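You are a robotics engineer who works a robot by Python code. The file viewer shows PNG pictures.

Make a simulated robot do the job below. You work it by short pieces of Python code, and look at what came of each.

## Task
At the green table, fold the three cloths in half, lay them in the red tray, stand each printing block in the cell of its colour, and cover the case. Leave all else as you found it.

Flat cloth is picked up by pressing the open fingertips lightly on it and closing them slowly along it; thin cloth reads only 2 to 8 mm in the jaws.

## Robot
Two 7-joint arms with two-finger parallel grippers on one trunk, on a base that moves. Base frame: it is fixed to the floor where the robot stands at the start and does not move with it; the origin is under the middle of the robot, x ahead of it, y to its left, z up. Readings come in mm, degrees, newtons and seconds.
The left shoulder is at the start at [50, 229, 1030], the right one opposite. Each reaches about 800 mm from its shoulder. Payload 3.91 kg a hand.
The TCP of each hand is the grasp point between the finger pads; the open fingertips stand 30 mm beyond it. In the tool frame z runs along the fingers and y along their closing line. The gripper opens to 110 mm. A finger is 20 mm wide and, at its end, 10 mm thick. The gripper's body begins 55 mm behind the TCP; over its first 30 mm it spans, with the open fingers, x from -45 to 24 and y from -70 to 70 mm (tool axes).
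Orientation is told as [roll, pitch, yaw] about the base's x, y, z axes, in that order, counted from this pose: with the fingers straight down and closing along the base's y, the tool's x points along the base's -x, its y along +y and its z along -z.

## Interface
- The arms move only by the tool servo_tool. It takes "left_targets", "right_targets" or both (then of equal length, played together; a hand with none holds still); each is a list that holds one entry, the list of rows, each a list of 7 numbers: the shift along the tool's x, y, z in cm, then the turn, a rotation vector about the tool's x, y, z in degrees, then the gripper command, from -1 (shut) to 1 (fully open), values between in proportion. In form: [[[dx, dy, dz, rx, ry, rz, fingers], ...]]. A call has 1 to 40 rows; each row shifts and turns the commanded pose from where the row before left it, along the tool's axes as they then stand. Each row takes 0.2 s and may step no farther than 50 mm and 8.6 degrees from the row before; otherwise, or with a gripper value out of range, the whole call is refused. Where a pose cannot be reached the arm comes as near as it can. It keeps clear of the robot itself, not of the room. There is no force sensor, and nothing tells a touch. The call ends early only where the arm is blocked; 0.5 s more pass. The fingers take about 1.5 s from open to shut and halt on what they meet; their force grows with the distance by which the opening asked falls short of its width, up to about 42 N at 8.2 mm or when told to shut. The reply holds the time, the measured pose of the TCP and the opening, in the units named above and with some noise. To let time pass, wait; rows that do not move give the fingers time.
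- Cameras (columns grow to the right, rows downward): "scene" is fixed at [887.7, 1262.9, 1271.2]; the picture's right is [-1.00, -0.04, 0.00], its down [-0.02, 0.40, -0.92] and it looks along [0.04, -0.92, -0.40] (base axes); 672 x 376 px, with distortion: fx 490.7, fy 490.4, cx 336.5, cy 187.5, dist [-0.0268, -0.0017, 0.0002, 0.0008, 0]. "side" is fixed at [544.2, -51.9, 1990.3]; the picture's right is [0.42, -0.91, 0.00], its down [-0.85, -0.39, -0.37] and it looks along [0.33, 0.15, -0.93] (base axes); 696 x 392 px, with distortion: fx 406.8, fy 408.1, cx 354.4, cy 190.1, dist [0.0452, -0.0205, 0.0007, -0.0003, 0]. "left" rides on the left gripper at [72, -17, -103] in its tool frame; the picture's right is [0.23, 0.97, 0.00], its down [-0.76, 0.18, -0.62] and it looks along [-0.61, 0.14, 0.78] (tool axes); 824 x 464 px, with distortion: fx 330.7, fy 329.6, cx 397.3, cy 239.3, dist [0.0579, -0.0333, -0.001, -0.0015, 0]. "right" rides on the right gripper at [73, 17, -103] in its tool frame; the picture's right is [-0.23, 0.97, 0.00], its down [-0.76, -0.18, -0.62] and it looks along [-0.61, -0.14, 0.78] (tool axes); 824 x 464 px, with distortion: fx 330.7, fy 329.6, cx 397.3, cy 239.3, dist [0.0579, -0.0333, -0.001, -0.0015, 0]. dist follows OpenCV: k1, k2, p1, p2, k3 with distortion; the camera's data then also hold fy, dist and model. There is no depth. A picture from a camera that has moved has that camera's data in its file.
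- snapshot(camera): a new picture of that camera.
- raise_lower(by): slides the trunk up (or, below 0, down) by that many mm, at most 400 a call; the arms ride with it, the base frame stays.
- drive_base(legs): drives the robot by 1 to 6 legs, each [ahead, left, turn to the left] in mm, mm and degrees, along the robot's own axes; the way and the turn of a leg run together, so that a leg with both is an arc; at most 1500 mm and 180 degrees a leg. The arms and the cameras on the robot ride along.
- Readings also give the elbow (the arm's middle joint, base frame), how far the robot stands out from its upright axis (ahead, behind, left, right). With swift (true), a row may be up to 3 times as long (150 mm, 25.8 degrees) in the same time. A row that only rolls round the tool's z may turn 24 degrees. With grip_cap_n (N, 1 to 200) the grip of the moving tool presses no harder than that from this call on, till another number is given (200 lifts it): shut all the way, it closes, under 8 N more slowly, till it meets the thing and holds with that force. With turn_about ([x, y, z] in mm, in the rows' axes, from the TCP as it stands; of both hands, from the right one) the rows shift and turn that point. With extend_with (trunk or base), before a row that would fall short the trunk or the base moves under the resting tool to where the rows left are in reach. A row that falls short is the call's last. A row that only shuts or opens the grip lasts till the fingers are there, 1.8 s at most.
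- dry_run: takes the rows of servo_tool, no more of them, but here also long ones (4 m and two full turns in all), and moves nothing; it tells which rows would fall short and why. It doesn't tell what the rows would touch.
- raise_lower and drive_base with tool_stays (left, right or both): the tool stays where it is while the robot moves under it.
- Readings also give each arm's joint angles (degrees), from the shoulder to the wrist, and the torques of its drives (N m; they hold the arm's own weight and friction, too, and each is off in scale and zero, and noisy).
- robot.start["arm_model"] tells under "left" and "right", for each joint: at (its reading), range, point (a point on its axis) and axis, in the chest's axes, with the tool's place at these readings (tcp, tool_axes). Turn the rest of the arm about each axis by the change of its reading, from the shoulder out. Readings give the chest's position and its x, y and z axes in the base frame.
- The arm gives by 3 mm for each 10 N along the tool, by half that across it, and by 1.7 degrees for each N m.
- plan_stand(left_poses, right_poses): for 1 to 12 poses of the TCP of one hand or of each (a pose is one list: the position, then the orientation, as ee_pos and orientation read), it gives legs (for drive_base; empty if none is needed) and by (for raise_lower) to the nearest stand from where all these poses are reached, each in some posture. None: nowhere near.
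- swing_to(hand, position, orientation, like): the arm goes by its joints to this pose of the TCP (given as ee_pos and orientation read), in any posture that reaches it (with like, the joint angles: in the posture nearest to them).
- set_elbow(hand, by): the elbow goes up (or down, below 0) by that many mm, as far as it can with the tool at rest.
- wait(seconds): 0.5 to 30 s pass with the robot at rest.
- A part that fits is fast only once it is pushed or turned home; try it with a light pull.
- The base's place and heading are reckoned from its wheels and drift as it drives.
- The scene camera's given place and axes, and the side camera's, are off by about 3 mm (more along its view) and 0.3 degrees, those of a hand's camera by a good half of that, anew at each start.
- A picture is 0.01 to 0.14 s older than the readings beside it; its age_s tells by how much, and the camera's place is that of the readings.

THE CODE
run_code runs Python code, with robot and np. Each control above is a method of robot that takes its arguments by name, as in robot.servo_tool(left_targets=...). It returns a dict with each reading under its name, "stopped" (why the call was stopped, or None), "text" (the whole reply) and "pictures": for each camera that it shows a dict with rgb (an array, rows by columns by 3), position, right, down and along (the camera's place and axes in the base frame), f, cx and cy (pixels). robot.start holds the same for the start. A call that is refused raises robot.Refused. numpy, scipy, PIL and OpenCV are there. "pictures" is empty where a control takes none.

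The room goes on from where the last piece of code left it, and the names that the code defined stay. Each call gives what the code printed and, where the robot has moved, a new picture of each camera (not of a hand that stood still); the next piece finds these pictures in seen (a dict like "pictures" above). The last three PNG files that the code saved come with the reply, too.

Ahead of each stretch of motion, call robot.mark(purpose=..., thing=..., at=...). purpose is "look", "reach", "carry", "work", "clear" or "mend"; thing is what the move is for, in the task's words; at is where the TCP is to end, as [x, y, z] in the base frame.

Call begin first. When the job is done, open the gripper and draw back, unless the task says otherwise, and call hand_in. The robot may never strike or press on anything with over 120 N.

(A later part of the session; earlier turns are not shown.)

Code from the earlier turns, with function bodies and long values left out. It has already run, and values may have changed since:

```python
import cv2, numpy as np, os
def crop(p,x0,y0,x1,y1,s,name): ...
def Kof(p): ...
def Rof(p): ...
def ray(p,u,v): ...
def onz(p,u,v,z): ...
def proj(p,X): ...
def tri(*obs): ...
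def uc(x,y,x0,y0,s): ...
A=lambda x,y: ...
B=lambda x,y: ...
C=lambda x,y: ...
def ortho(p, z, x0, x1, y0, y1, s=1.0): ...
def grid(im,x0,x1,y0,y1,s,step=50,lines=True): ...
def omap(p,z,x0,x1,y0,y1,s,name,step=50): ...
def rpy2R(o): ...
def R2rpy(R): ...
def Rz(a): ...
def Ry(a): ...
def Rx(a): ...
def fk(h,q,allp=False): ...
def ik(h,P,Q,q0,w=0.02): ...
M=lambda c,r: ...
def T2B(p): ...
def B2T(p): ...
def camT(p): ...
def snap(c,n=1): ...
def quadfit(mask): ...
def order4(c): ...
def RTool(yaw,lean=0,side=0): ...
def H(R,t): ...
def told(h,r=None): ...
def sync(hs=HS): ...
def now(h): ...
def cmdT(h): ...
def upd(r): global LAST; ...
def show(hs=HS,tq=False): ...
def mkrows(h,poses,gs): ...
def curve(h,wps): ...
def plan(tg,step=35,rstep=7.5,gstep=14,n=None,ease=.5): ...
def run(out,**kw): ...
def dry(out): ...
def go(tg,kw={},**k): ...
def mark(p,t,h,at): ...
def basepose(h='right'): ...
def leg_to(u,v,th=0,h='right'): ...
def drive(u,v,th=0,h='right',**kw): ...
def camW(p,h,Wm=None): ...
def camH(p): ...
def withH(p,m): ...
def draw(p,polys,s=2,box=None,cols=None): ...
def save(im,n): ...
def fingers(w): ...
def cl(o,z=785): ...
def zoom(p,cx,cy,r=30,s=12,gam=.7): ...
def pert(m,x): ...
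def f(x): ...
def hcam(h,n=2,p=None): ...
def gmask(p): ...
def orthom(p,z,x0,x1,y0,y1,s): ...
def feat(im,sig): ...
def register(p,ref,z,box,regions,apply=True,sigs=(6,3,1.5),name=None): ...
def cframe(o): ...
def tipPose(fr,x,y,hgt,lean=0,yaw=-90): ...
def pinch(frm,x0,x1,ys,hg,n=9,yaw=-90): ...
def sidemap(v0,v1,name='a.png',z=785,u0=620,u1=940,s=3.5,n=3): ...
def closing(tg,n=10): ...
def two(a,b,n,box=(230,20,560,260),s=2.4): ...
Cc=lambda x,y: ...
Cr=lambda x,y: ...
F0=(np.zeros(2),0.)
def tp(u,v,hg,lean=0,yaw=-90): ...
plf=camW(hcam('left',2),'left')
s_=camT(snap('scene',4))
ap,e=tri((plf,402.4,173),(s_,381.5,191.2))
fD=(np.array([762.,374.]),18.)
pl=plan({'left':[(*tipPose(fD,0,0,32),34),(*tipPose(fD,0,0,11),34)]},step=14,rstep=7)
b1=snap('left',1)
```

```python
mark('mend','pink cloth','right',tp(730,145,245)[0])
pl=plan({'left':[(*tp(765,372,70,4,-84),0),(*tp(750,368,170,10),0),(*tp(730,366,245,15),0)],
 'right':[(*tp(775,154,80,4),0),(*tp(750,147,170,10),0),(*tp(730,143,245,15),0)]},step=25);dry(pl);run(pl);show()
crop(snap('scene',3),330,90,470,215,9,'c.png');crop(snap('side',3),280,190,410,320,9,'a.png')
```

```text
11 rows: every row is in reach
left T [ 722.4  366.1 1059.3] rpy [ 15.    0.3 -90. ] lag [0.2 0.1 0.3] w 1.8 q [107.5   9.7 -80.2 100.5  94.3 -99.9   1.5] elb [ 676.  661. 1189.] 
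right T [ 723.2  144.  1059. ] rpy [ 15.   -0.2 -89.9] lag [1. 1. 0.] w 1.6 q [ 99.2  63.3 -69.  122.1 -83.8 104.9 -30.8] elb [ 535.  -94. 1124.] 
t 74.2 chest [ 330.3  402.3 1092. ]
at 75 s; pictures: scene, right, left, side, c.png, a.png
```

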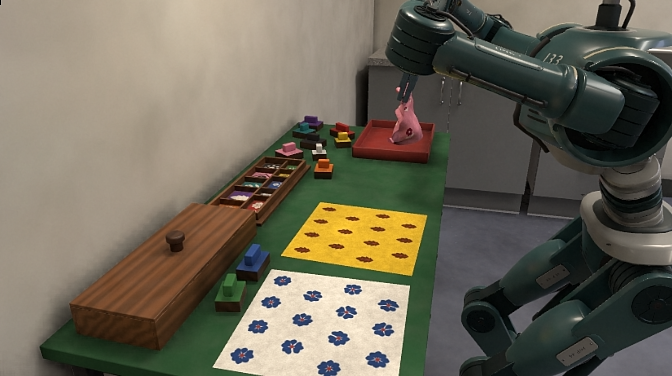

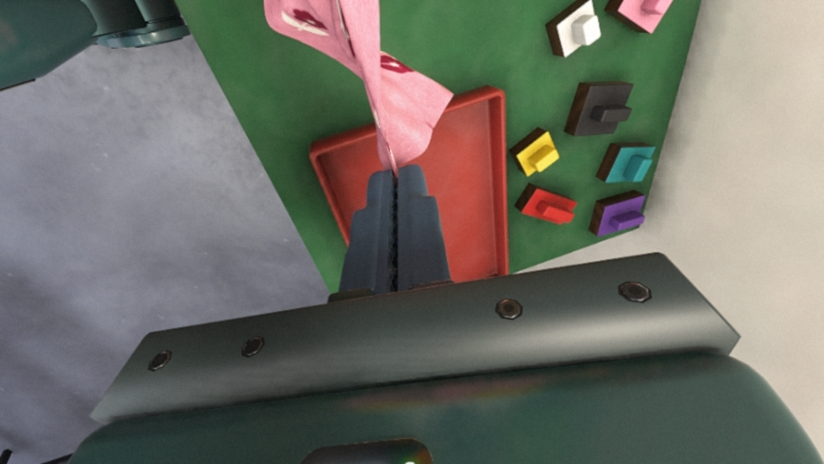

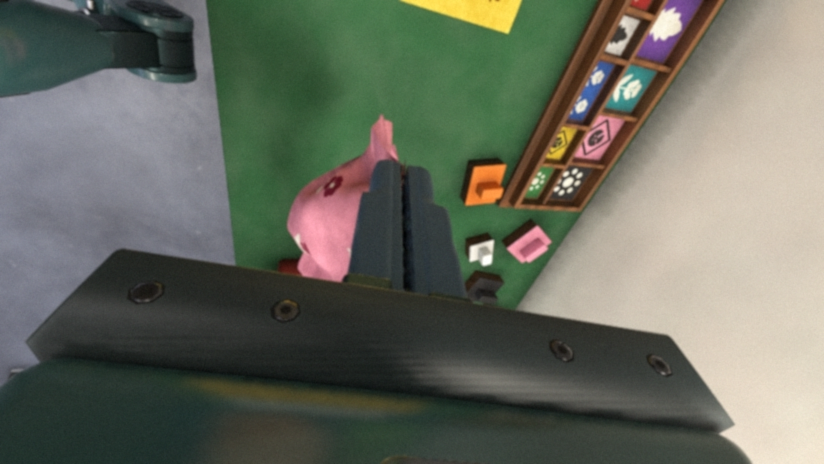

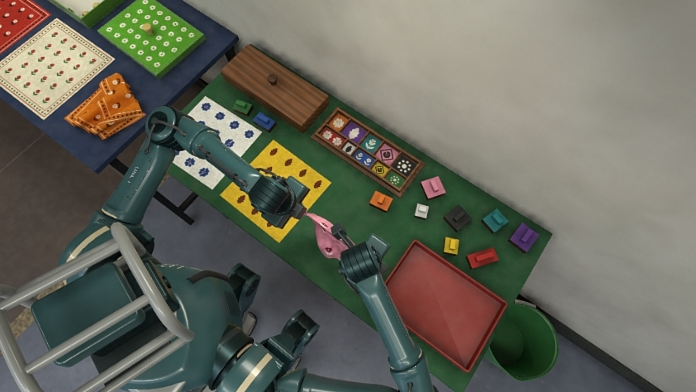

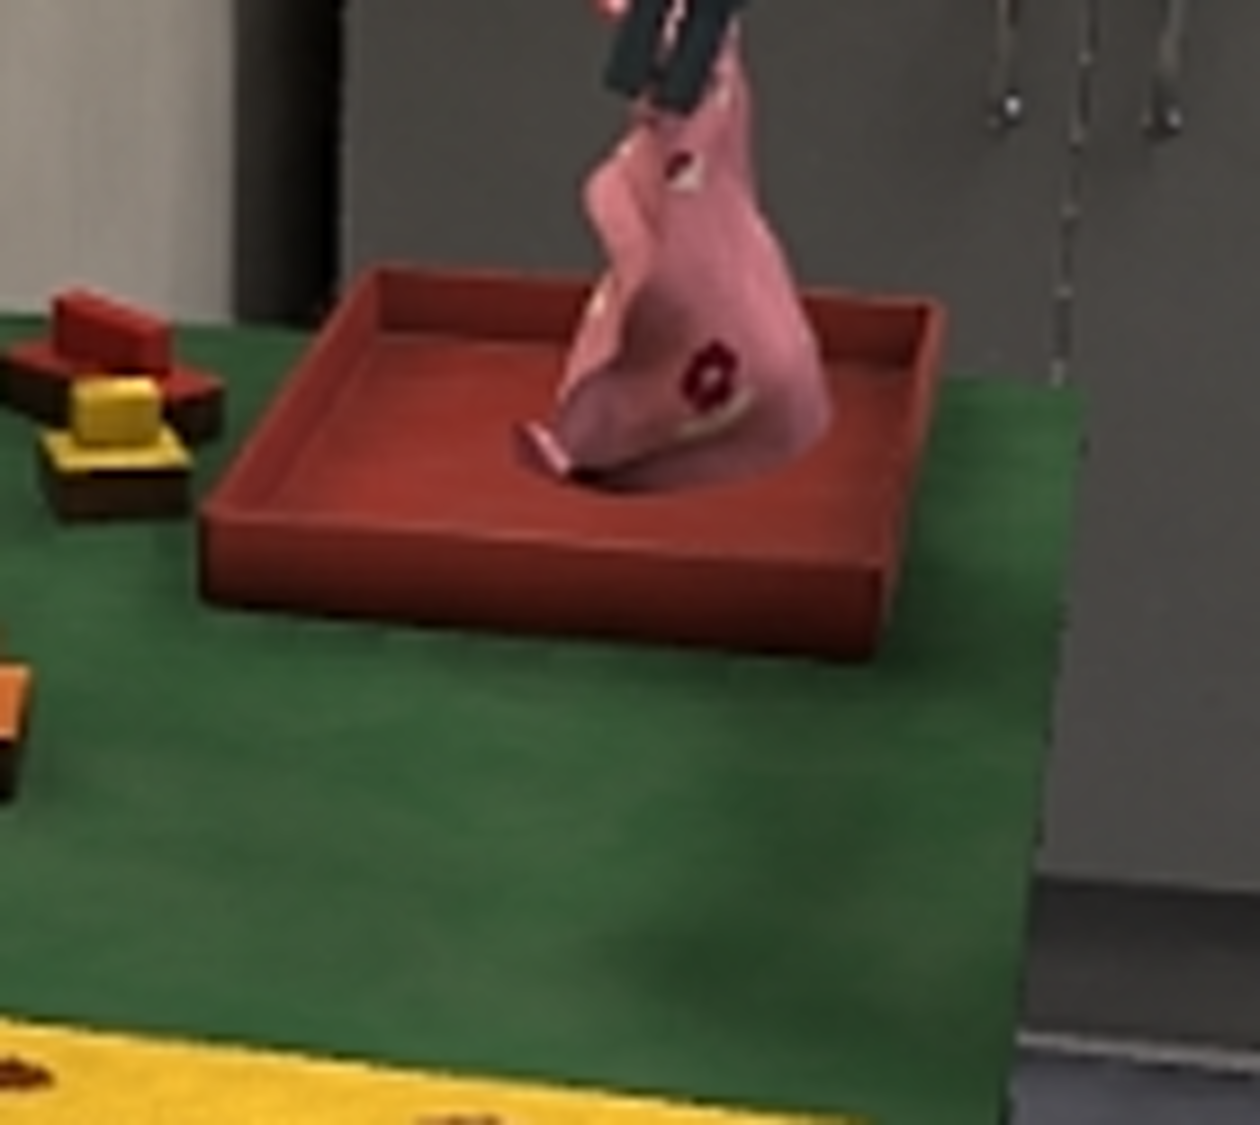

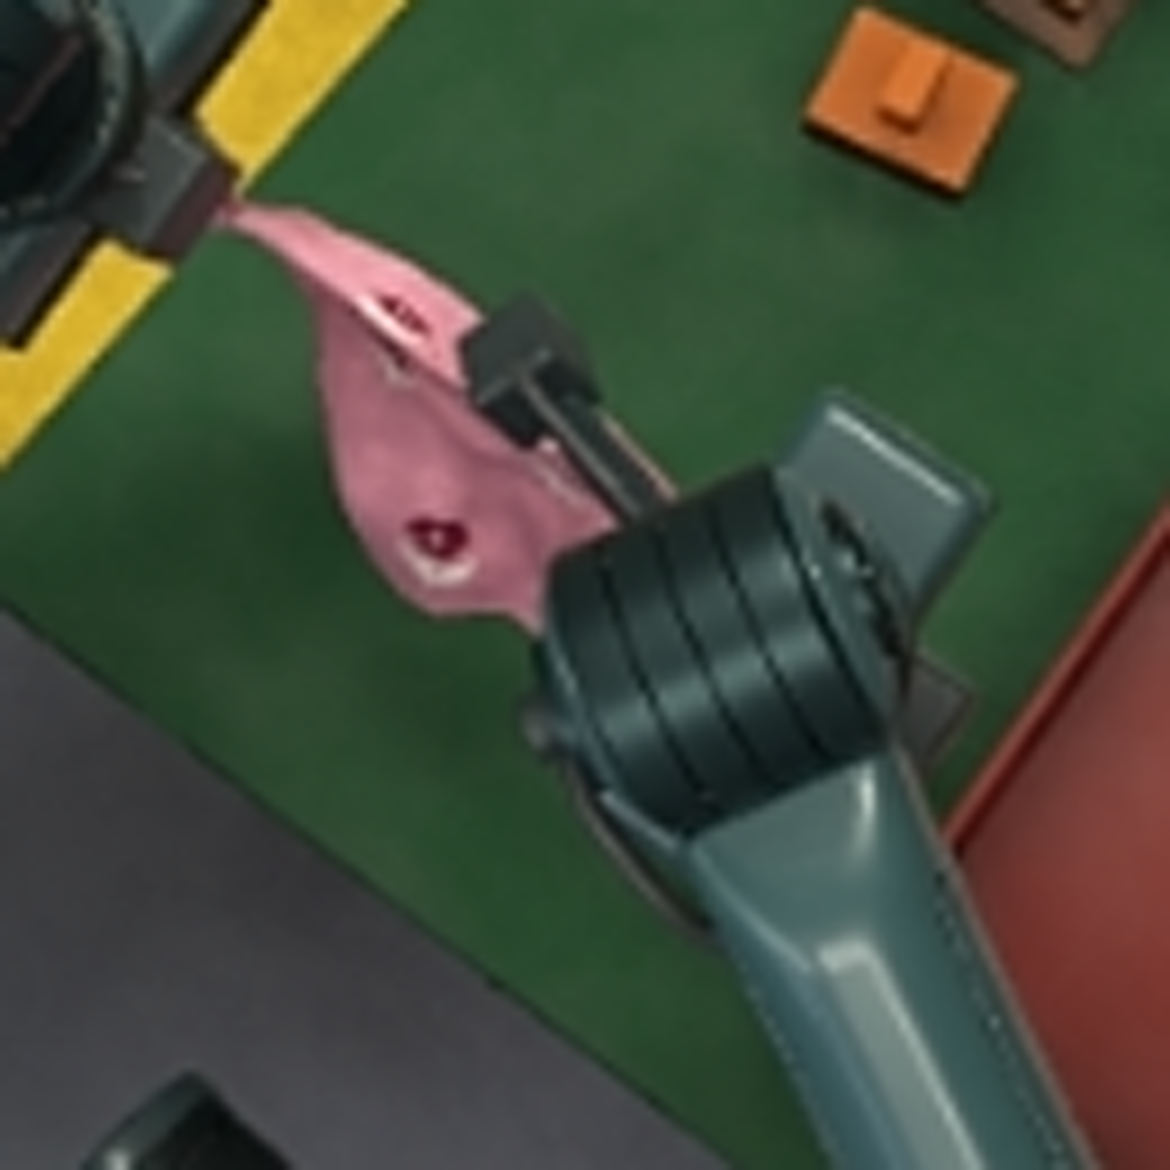

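```python
ims=[]
for k in range(3):
    ims.append(draw(snap('scene',1),[],7,(370,70,440,170)))
    if k<2: upd(robot.wait(seconds=2))
save(np.hstack(ims),'c.png');crop(snap('right',1),220,0,480,200,5,'a.png');crop(snap('left',1),260,90,440,290,6,'b.png');show()
```

```text
left T [ 722.7  366.3 1058.9] rpy [ 15.    0.2 -90. ] lag [ 0.5  0.3 -0.1] w 1.8 q [107.4   9.8 -80.2 100.5  94.3 -99.8   1.4] elb [ 676.  661. 1189.] 
right T [ 723.4  144.  1058.6] rpy [ 15.   -0.2 -89.9] lag [ 1.2  1.  -0.4] w 1.6 q [ 99.1  63.3 -69.  122.1 -83.9 104.9 -30.9] elb [ 535.  -94. 1124.] 
t 78.9 chest [ 330.2  402.2 1092. ]
at 79 s; pictures: scene, side, c.png, a.png, b.png
```

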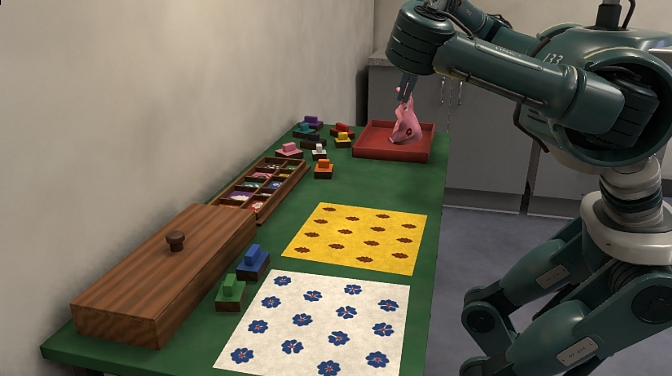

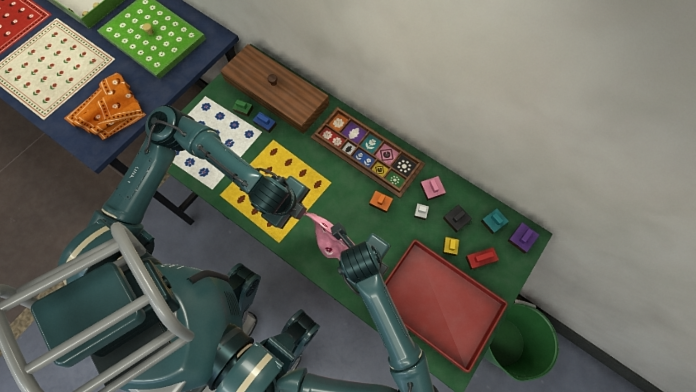

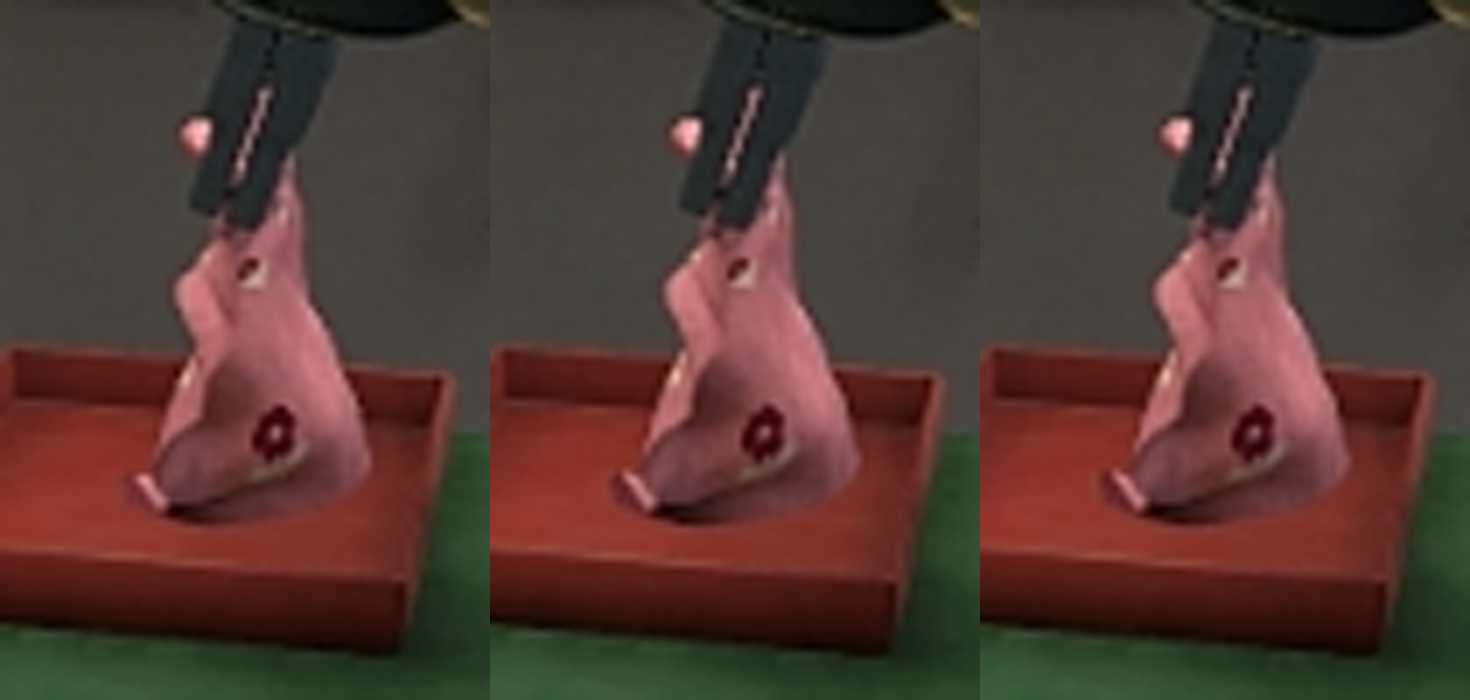

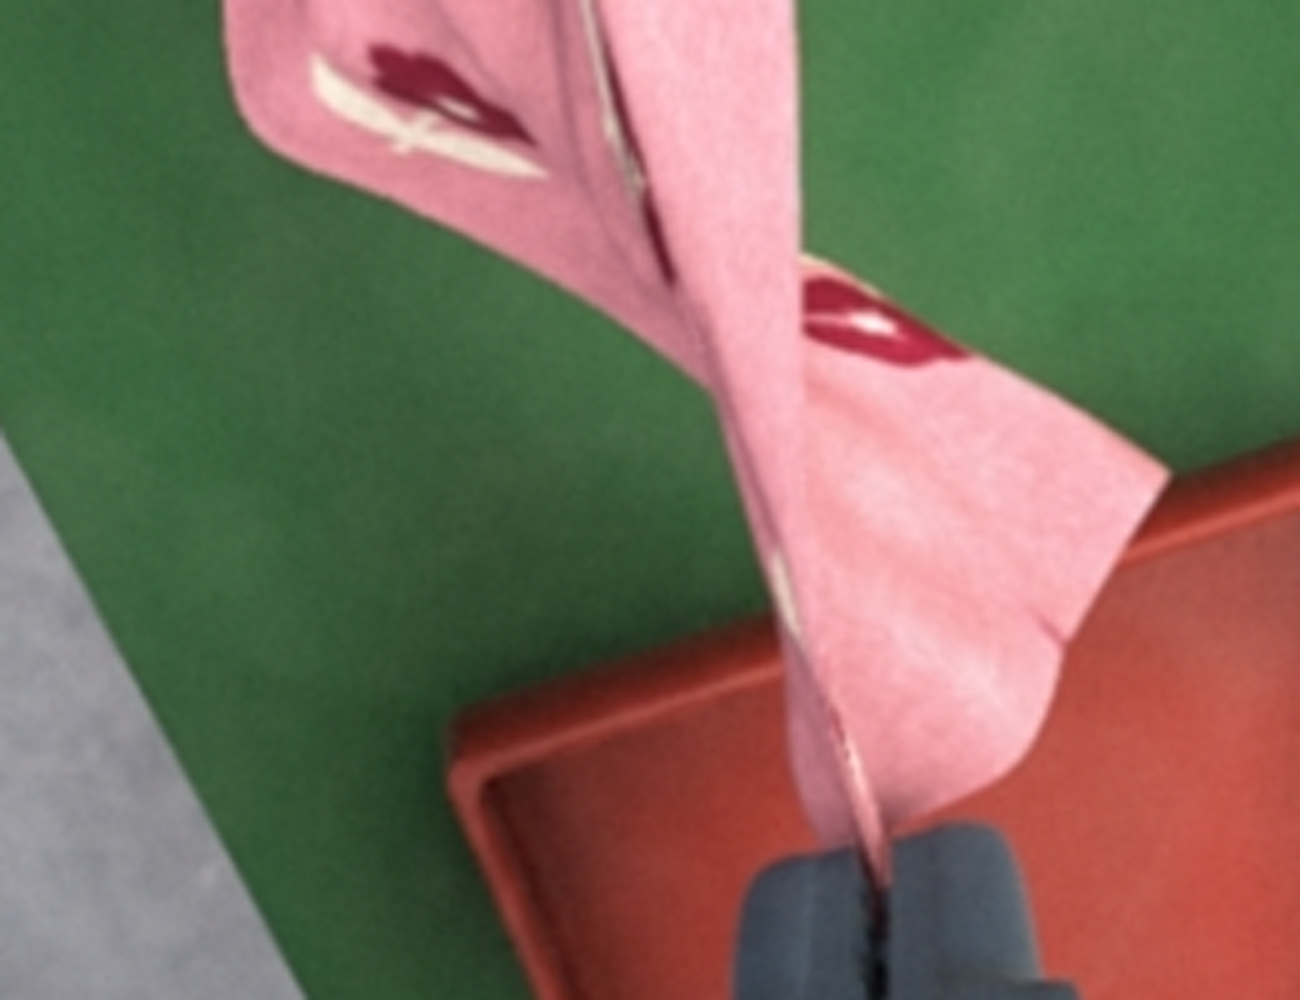

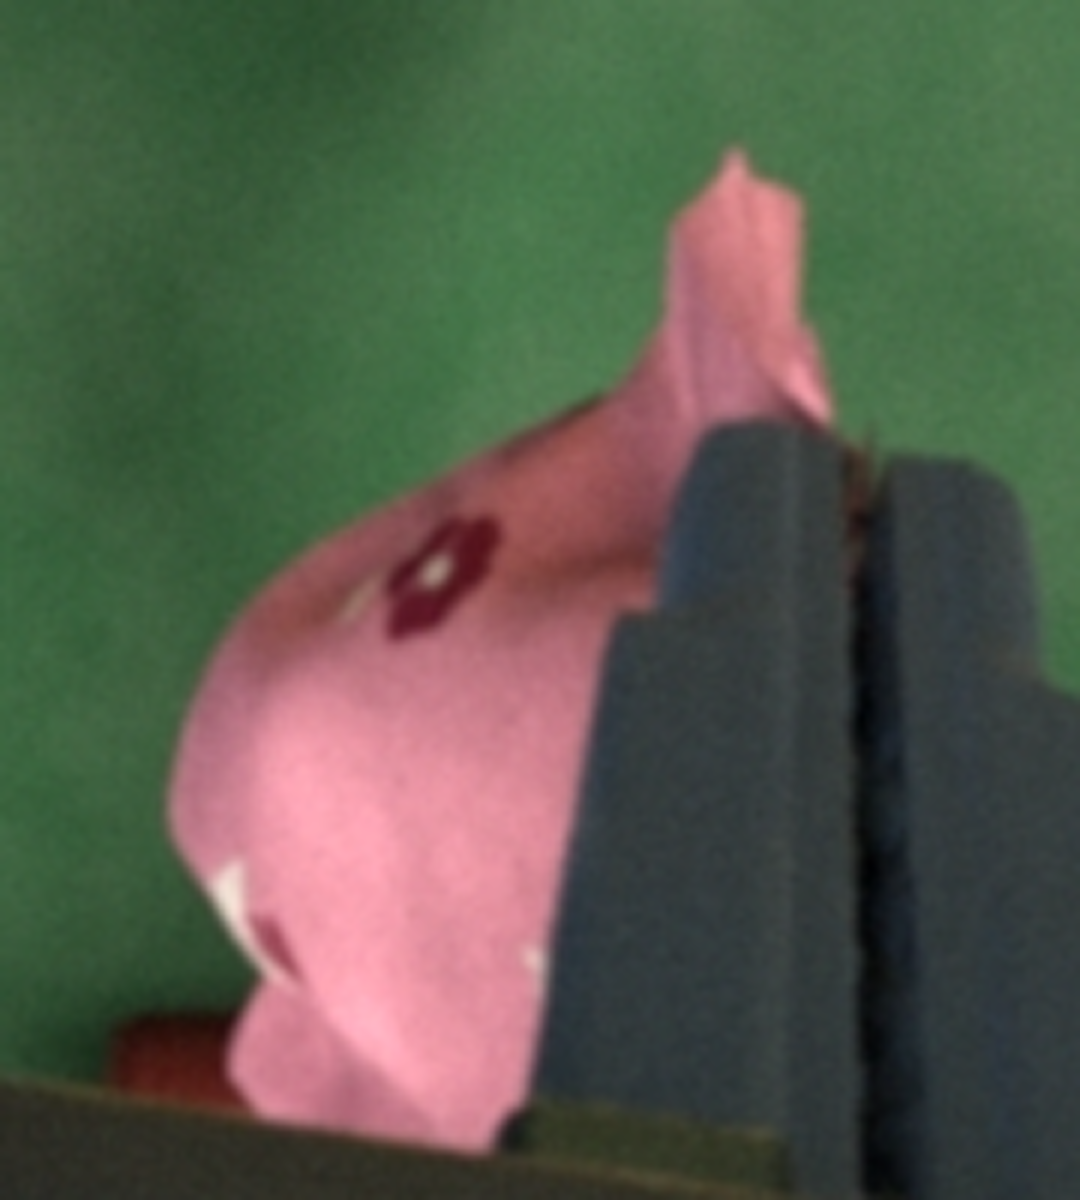

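```python
pr=camW(hcam('right',2),'right');plf=camW(hcam('left',2),'left');s_=camT(snap('scene',6));sd_=camT(snap('side',6))
print('F1',tri((plf,332.5,185),(s_,409,131.5)))
print('F2',tri((sd_,328.7,250),(pr,311,21.6)),tri((sd_,328.7,250),(plf,305.8,247.5)))
print('tip',tri((plf,382.8,114.7),(s_,387.5,137.5)),tri((plf,382.8,114.7),(s_,392.5,142.5)))
for z in(980,950,920,890): 
    X=onz(pr,454,94.6,z);print(X,proj(s_,X),proj(sd_,X),proj(plf,X))
crop(s_,378,80,432,152,18,'c.png');crop(sd_,298,205,358,270,18,'a.png')
```

```text
F1 (array([716.6, 309.6, 939.5]), [0.3, 0.3])
F2 (array([ 698.3,  221.7, 1081.6]), [19.5, 19.5]) (array([700.9, 255.5, 947. ]), [0.0, 0.0])
tip (array([751.9, 363. , 936.2]), [7.0, 7.0]) (array([747.4, 360. , 926.3]), [0.1, 0.1])
[781.  158.9 980. ] [[391.1  98.3]] [[377.4 244. ]] [[386.7 344.1]]
[792.3 149.2 950. ] [[386.8 108.5]] [[382.3 245.5]] [[388.5 323.6]]
[803.5 139.6 920. ] [[382.8 118.3]] [[387. 247.]] [[390.  306.6]]
[814.7 129.9 890. ] [[378.8 127.8]] [[391.4 248.4]] [[391.2 292.1]]
at 79 s; pictures: c.png, a.png
```

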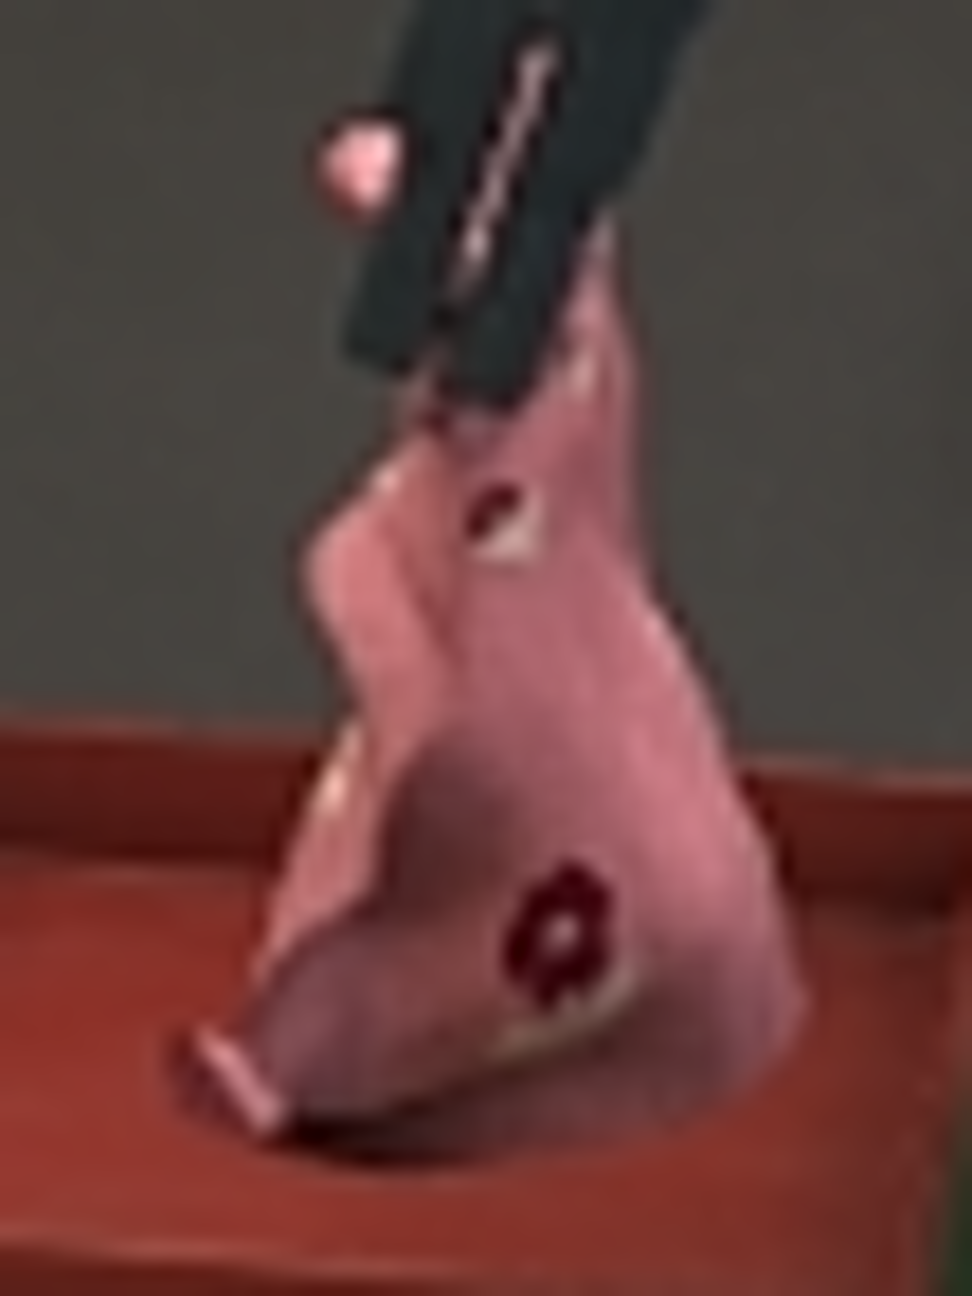

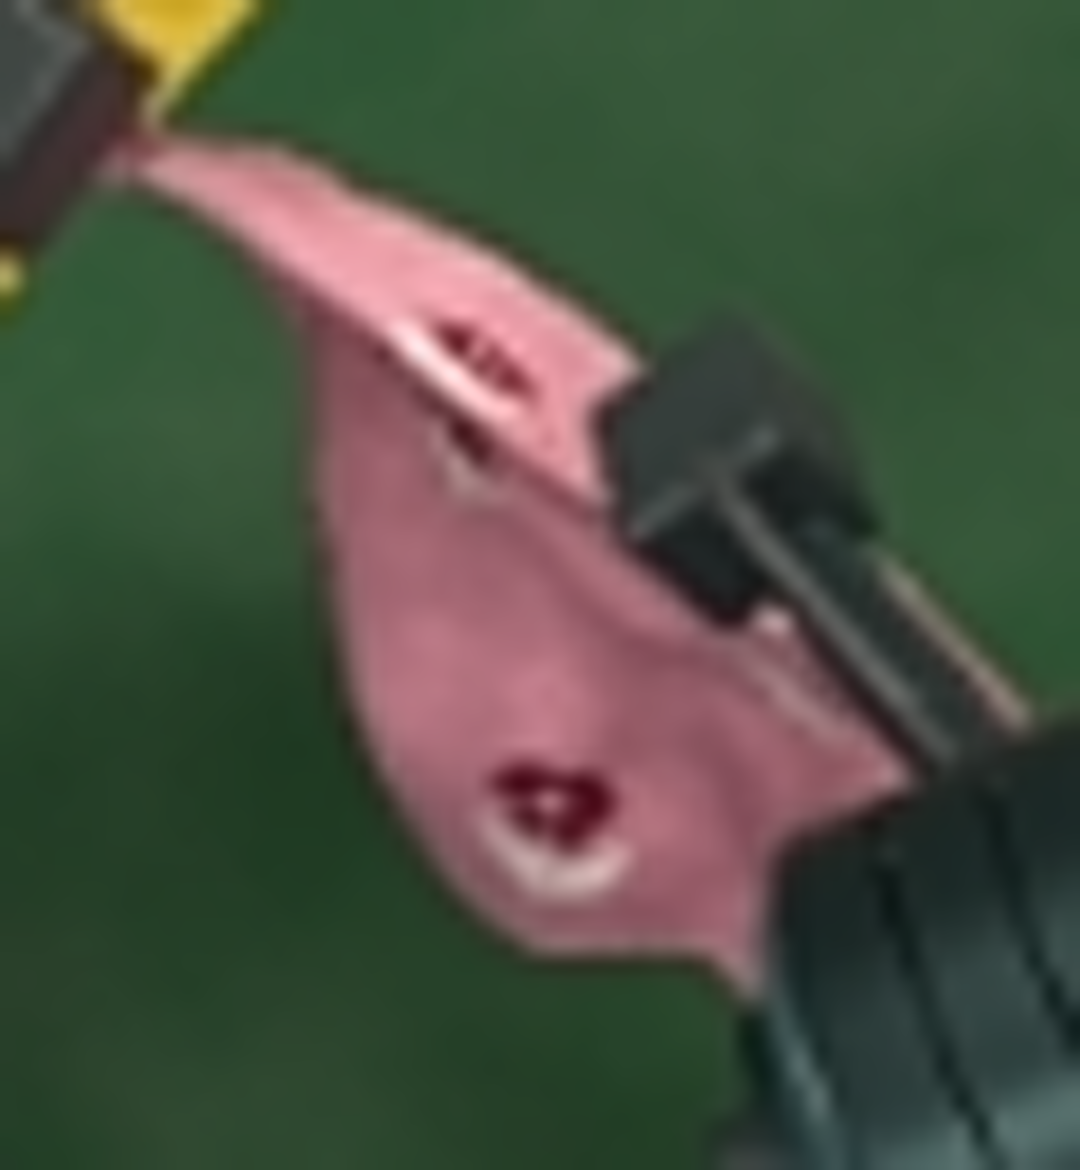

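```python
mark('mend','pink cloth','right',tp(745,143,16)[0])
wp=[(800,190,8),(850,128,0),(815,82,0),(772,42,5),(742,18,12)]
pl=plan({'left':[(*tp(u,366,hg,l),0) for u,hg,l in wp],'right':[(*tp(u,143,hg,l),0) for u,hg,l in wp]},step=24);dry(pl);run(pl);show()
crop(snap('scene',3),320,130,450,215,10,'c.png');sidemap(90,430,'a.png',788,660,940,4)
```

```text
16 rows: every row is in reach
left T [735.9 366.3 832.7] rpy [ 11.8  -0.1 -89.9] lag [0.1 0.3 0.3] w 1.8 q [ 84.3  10.2 -98.6 101.2  70.6 -82.3   4. ] elb [ 688.  664. 1065.] 
right T [736.1 143.4 831.9] rpy [ 11.8   0.  -90.1] lag [ 0.4  0.4 -0.4] w 1.6 q [  71.8   65.3  -85.1  122.9 -112.9   78.3  -30.2] elb [ 523.  -99. 1052.] 
t 82.5 chest [ 330.4  402.3 1096.2]
at 83 s; pictures: scene, right, left, side, c.png, a.png
```

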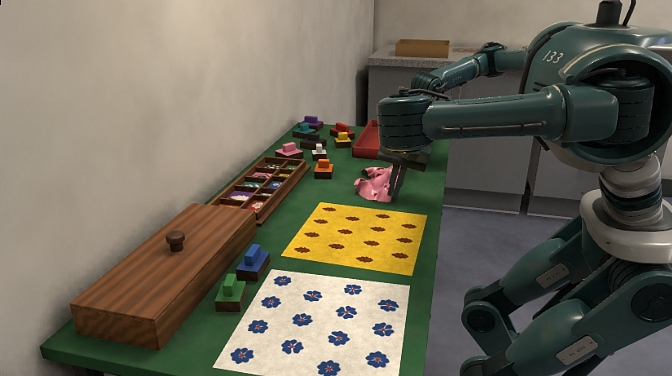

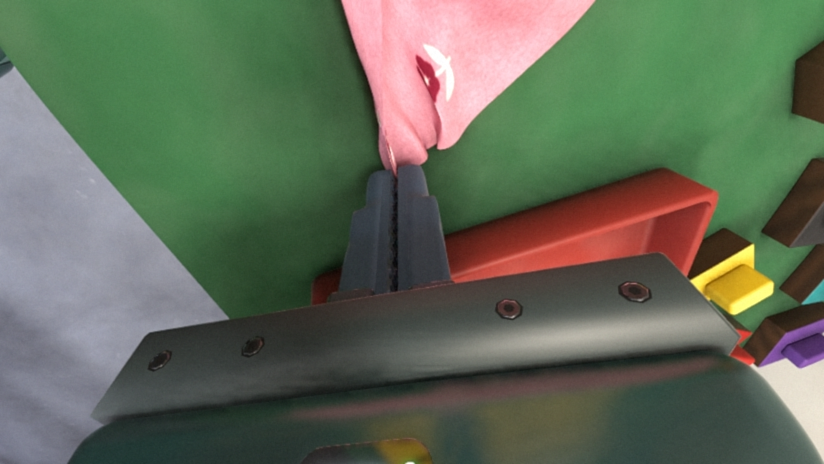

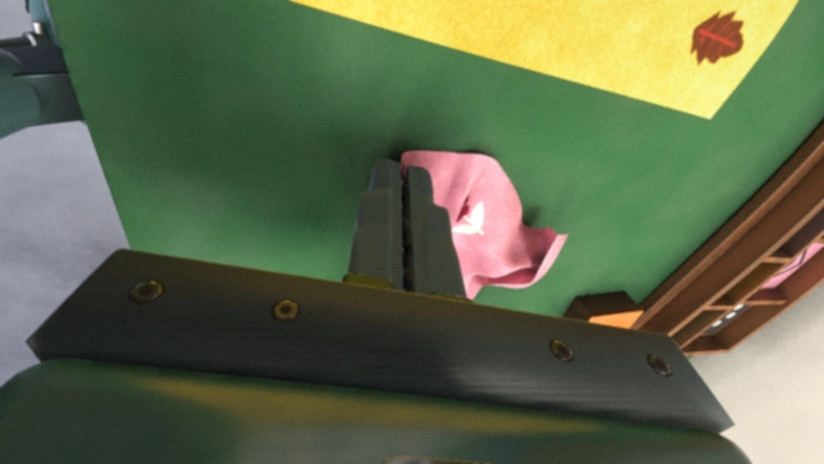

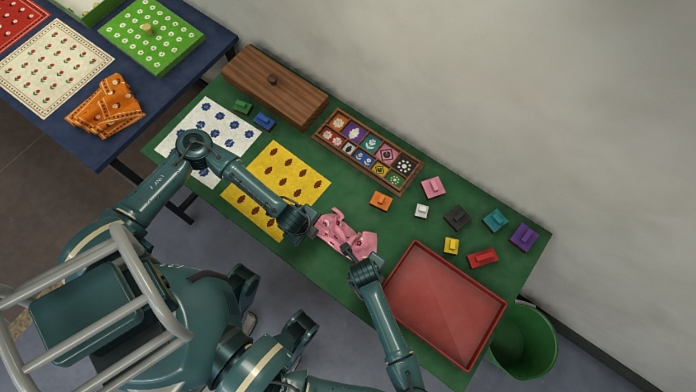

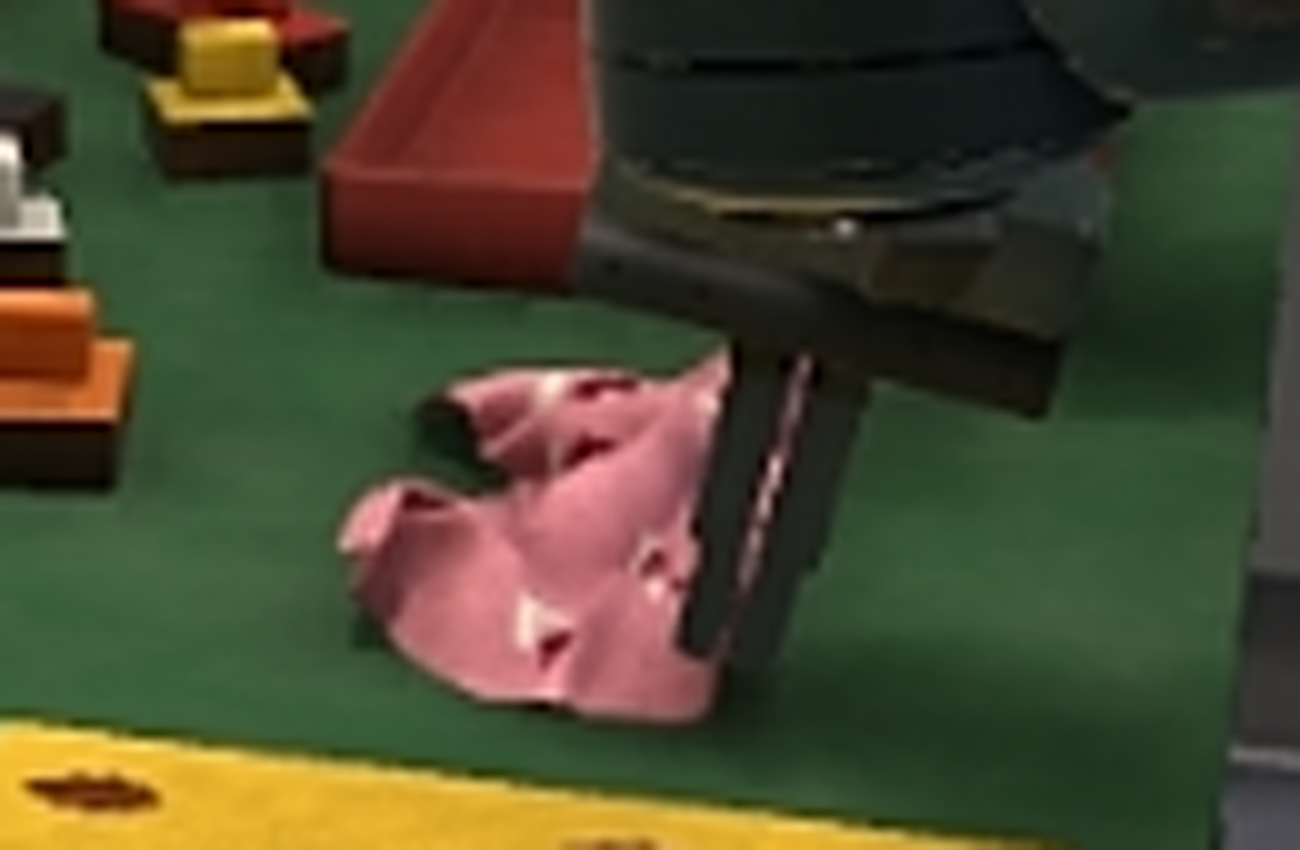

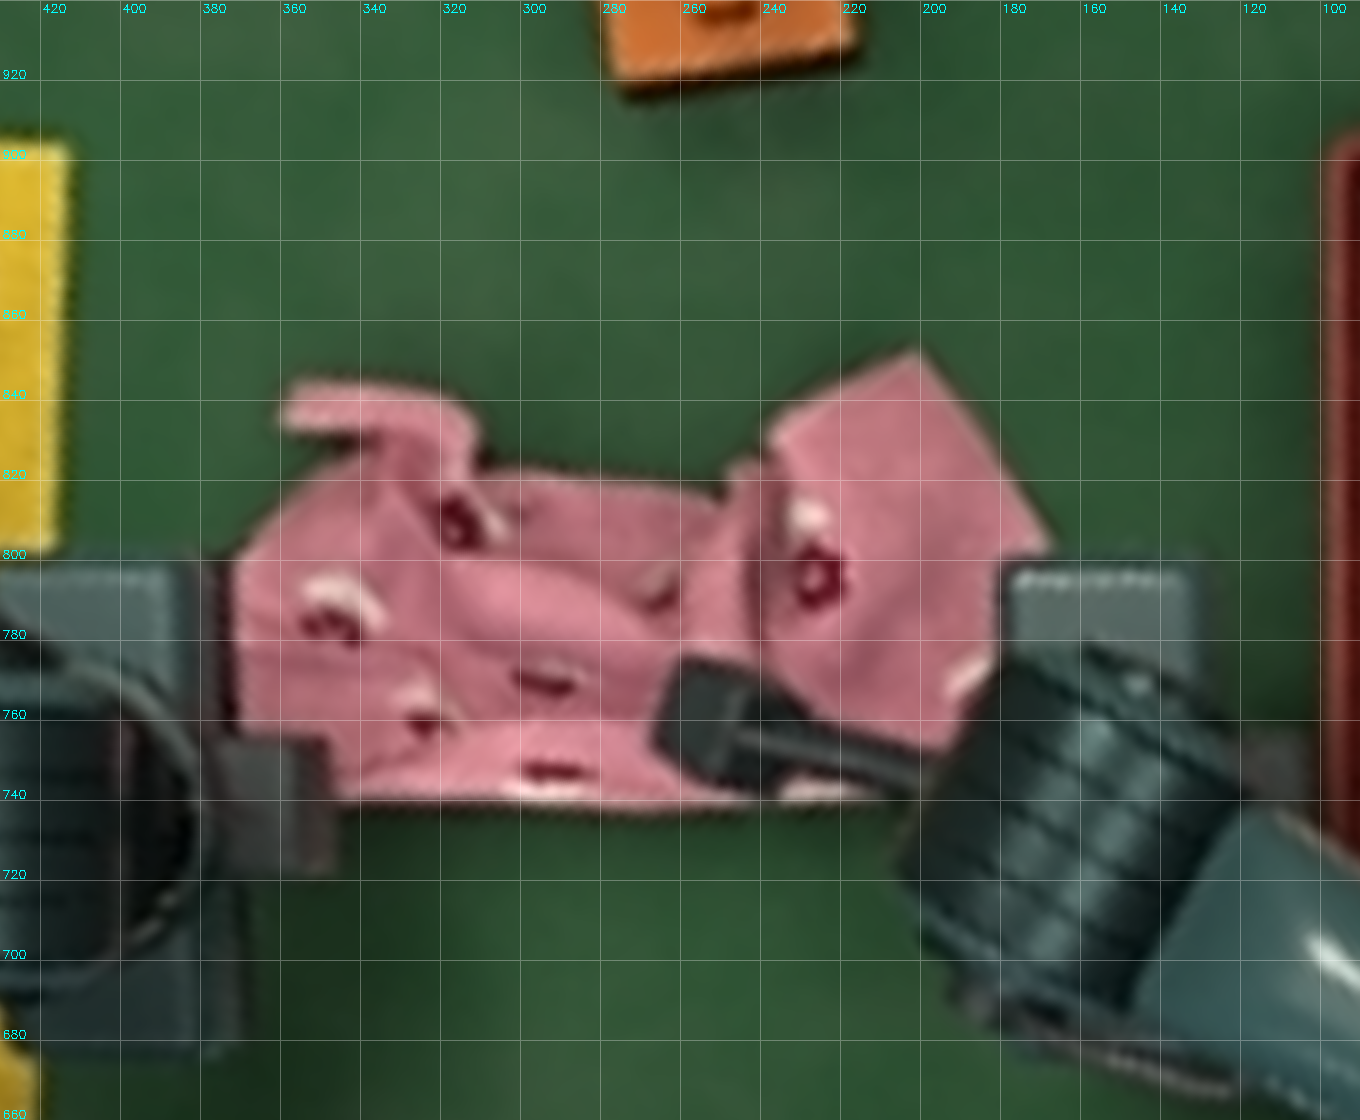

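```python
mark('mend','pink cloth','left',tp(835,345,10)[0])
pl=plan({'left':[(*tp(741,366,22,12),18),(*tp(760,364,58,6),30),(*tp(828,350,68,0),36)]},step=22,gstep=10);dry(pl);run(pl);show()
plf=camW(hcam('left',2),'left');s_=camT(snap('scene',4))
crop(plf,230,20,510,260,5,'a.png');crop(s_,345,155,415,210,19,'b.png');omap(plf,800,720,880,280,400,7,'c.png',10)
```

```text
8 rows: every row is in reach
left T [827.9 350.7 883.4] rpy [ -0.2   0.  -90. ] lag [-0.1  0.7  0.4] w 35.2 q [ 86.6   1.8 -89.6  68.2  86.9 -89.  -23.4] elb [ 692.  618. 1079.] 
right T [736.4 143.3 832.2] rpy [ 11.7   0.  -90.1] lag [ 0.7  0.3 -0.1] w 1.6 q [  71.8   65.3  -85.1  122.8 -112.8   78.3  -30.3] elb [ 523.  -99. 1052.] 
t 84.9 chest [ 330.4  402.2 1096.2]
at 85 s; pictures: scene, left, side, a.png, b.png, c.png
```

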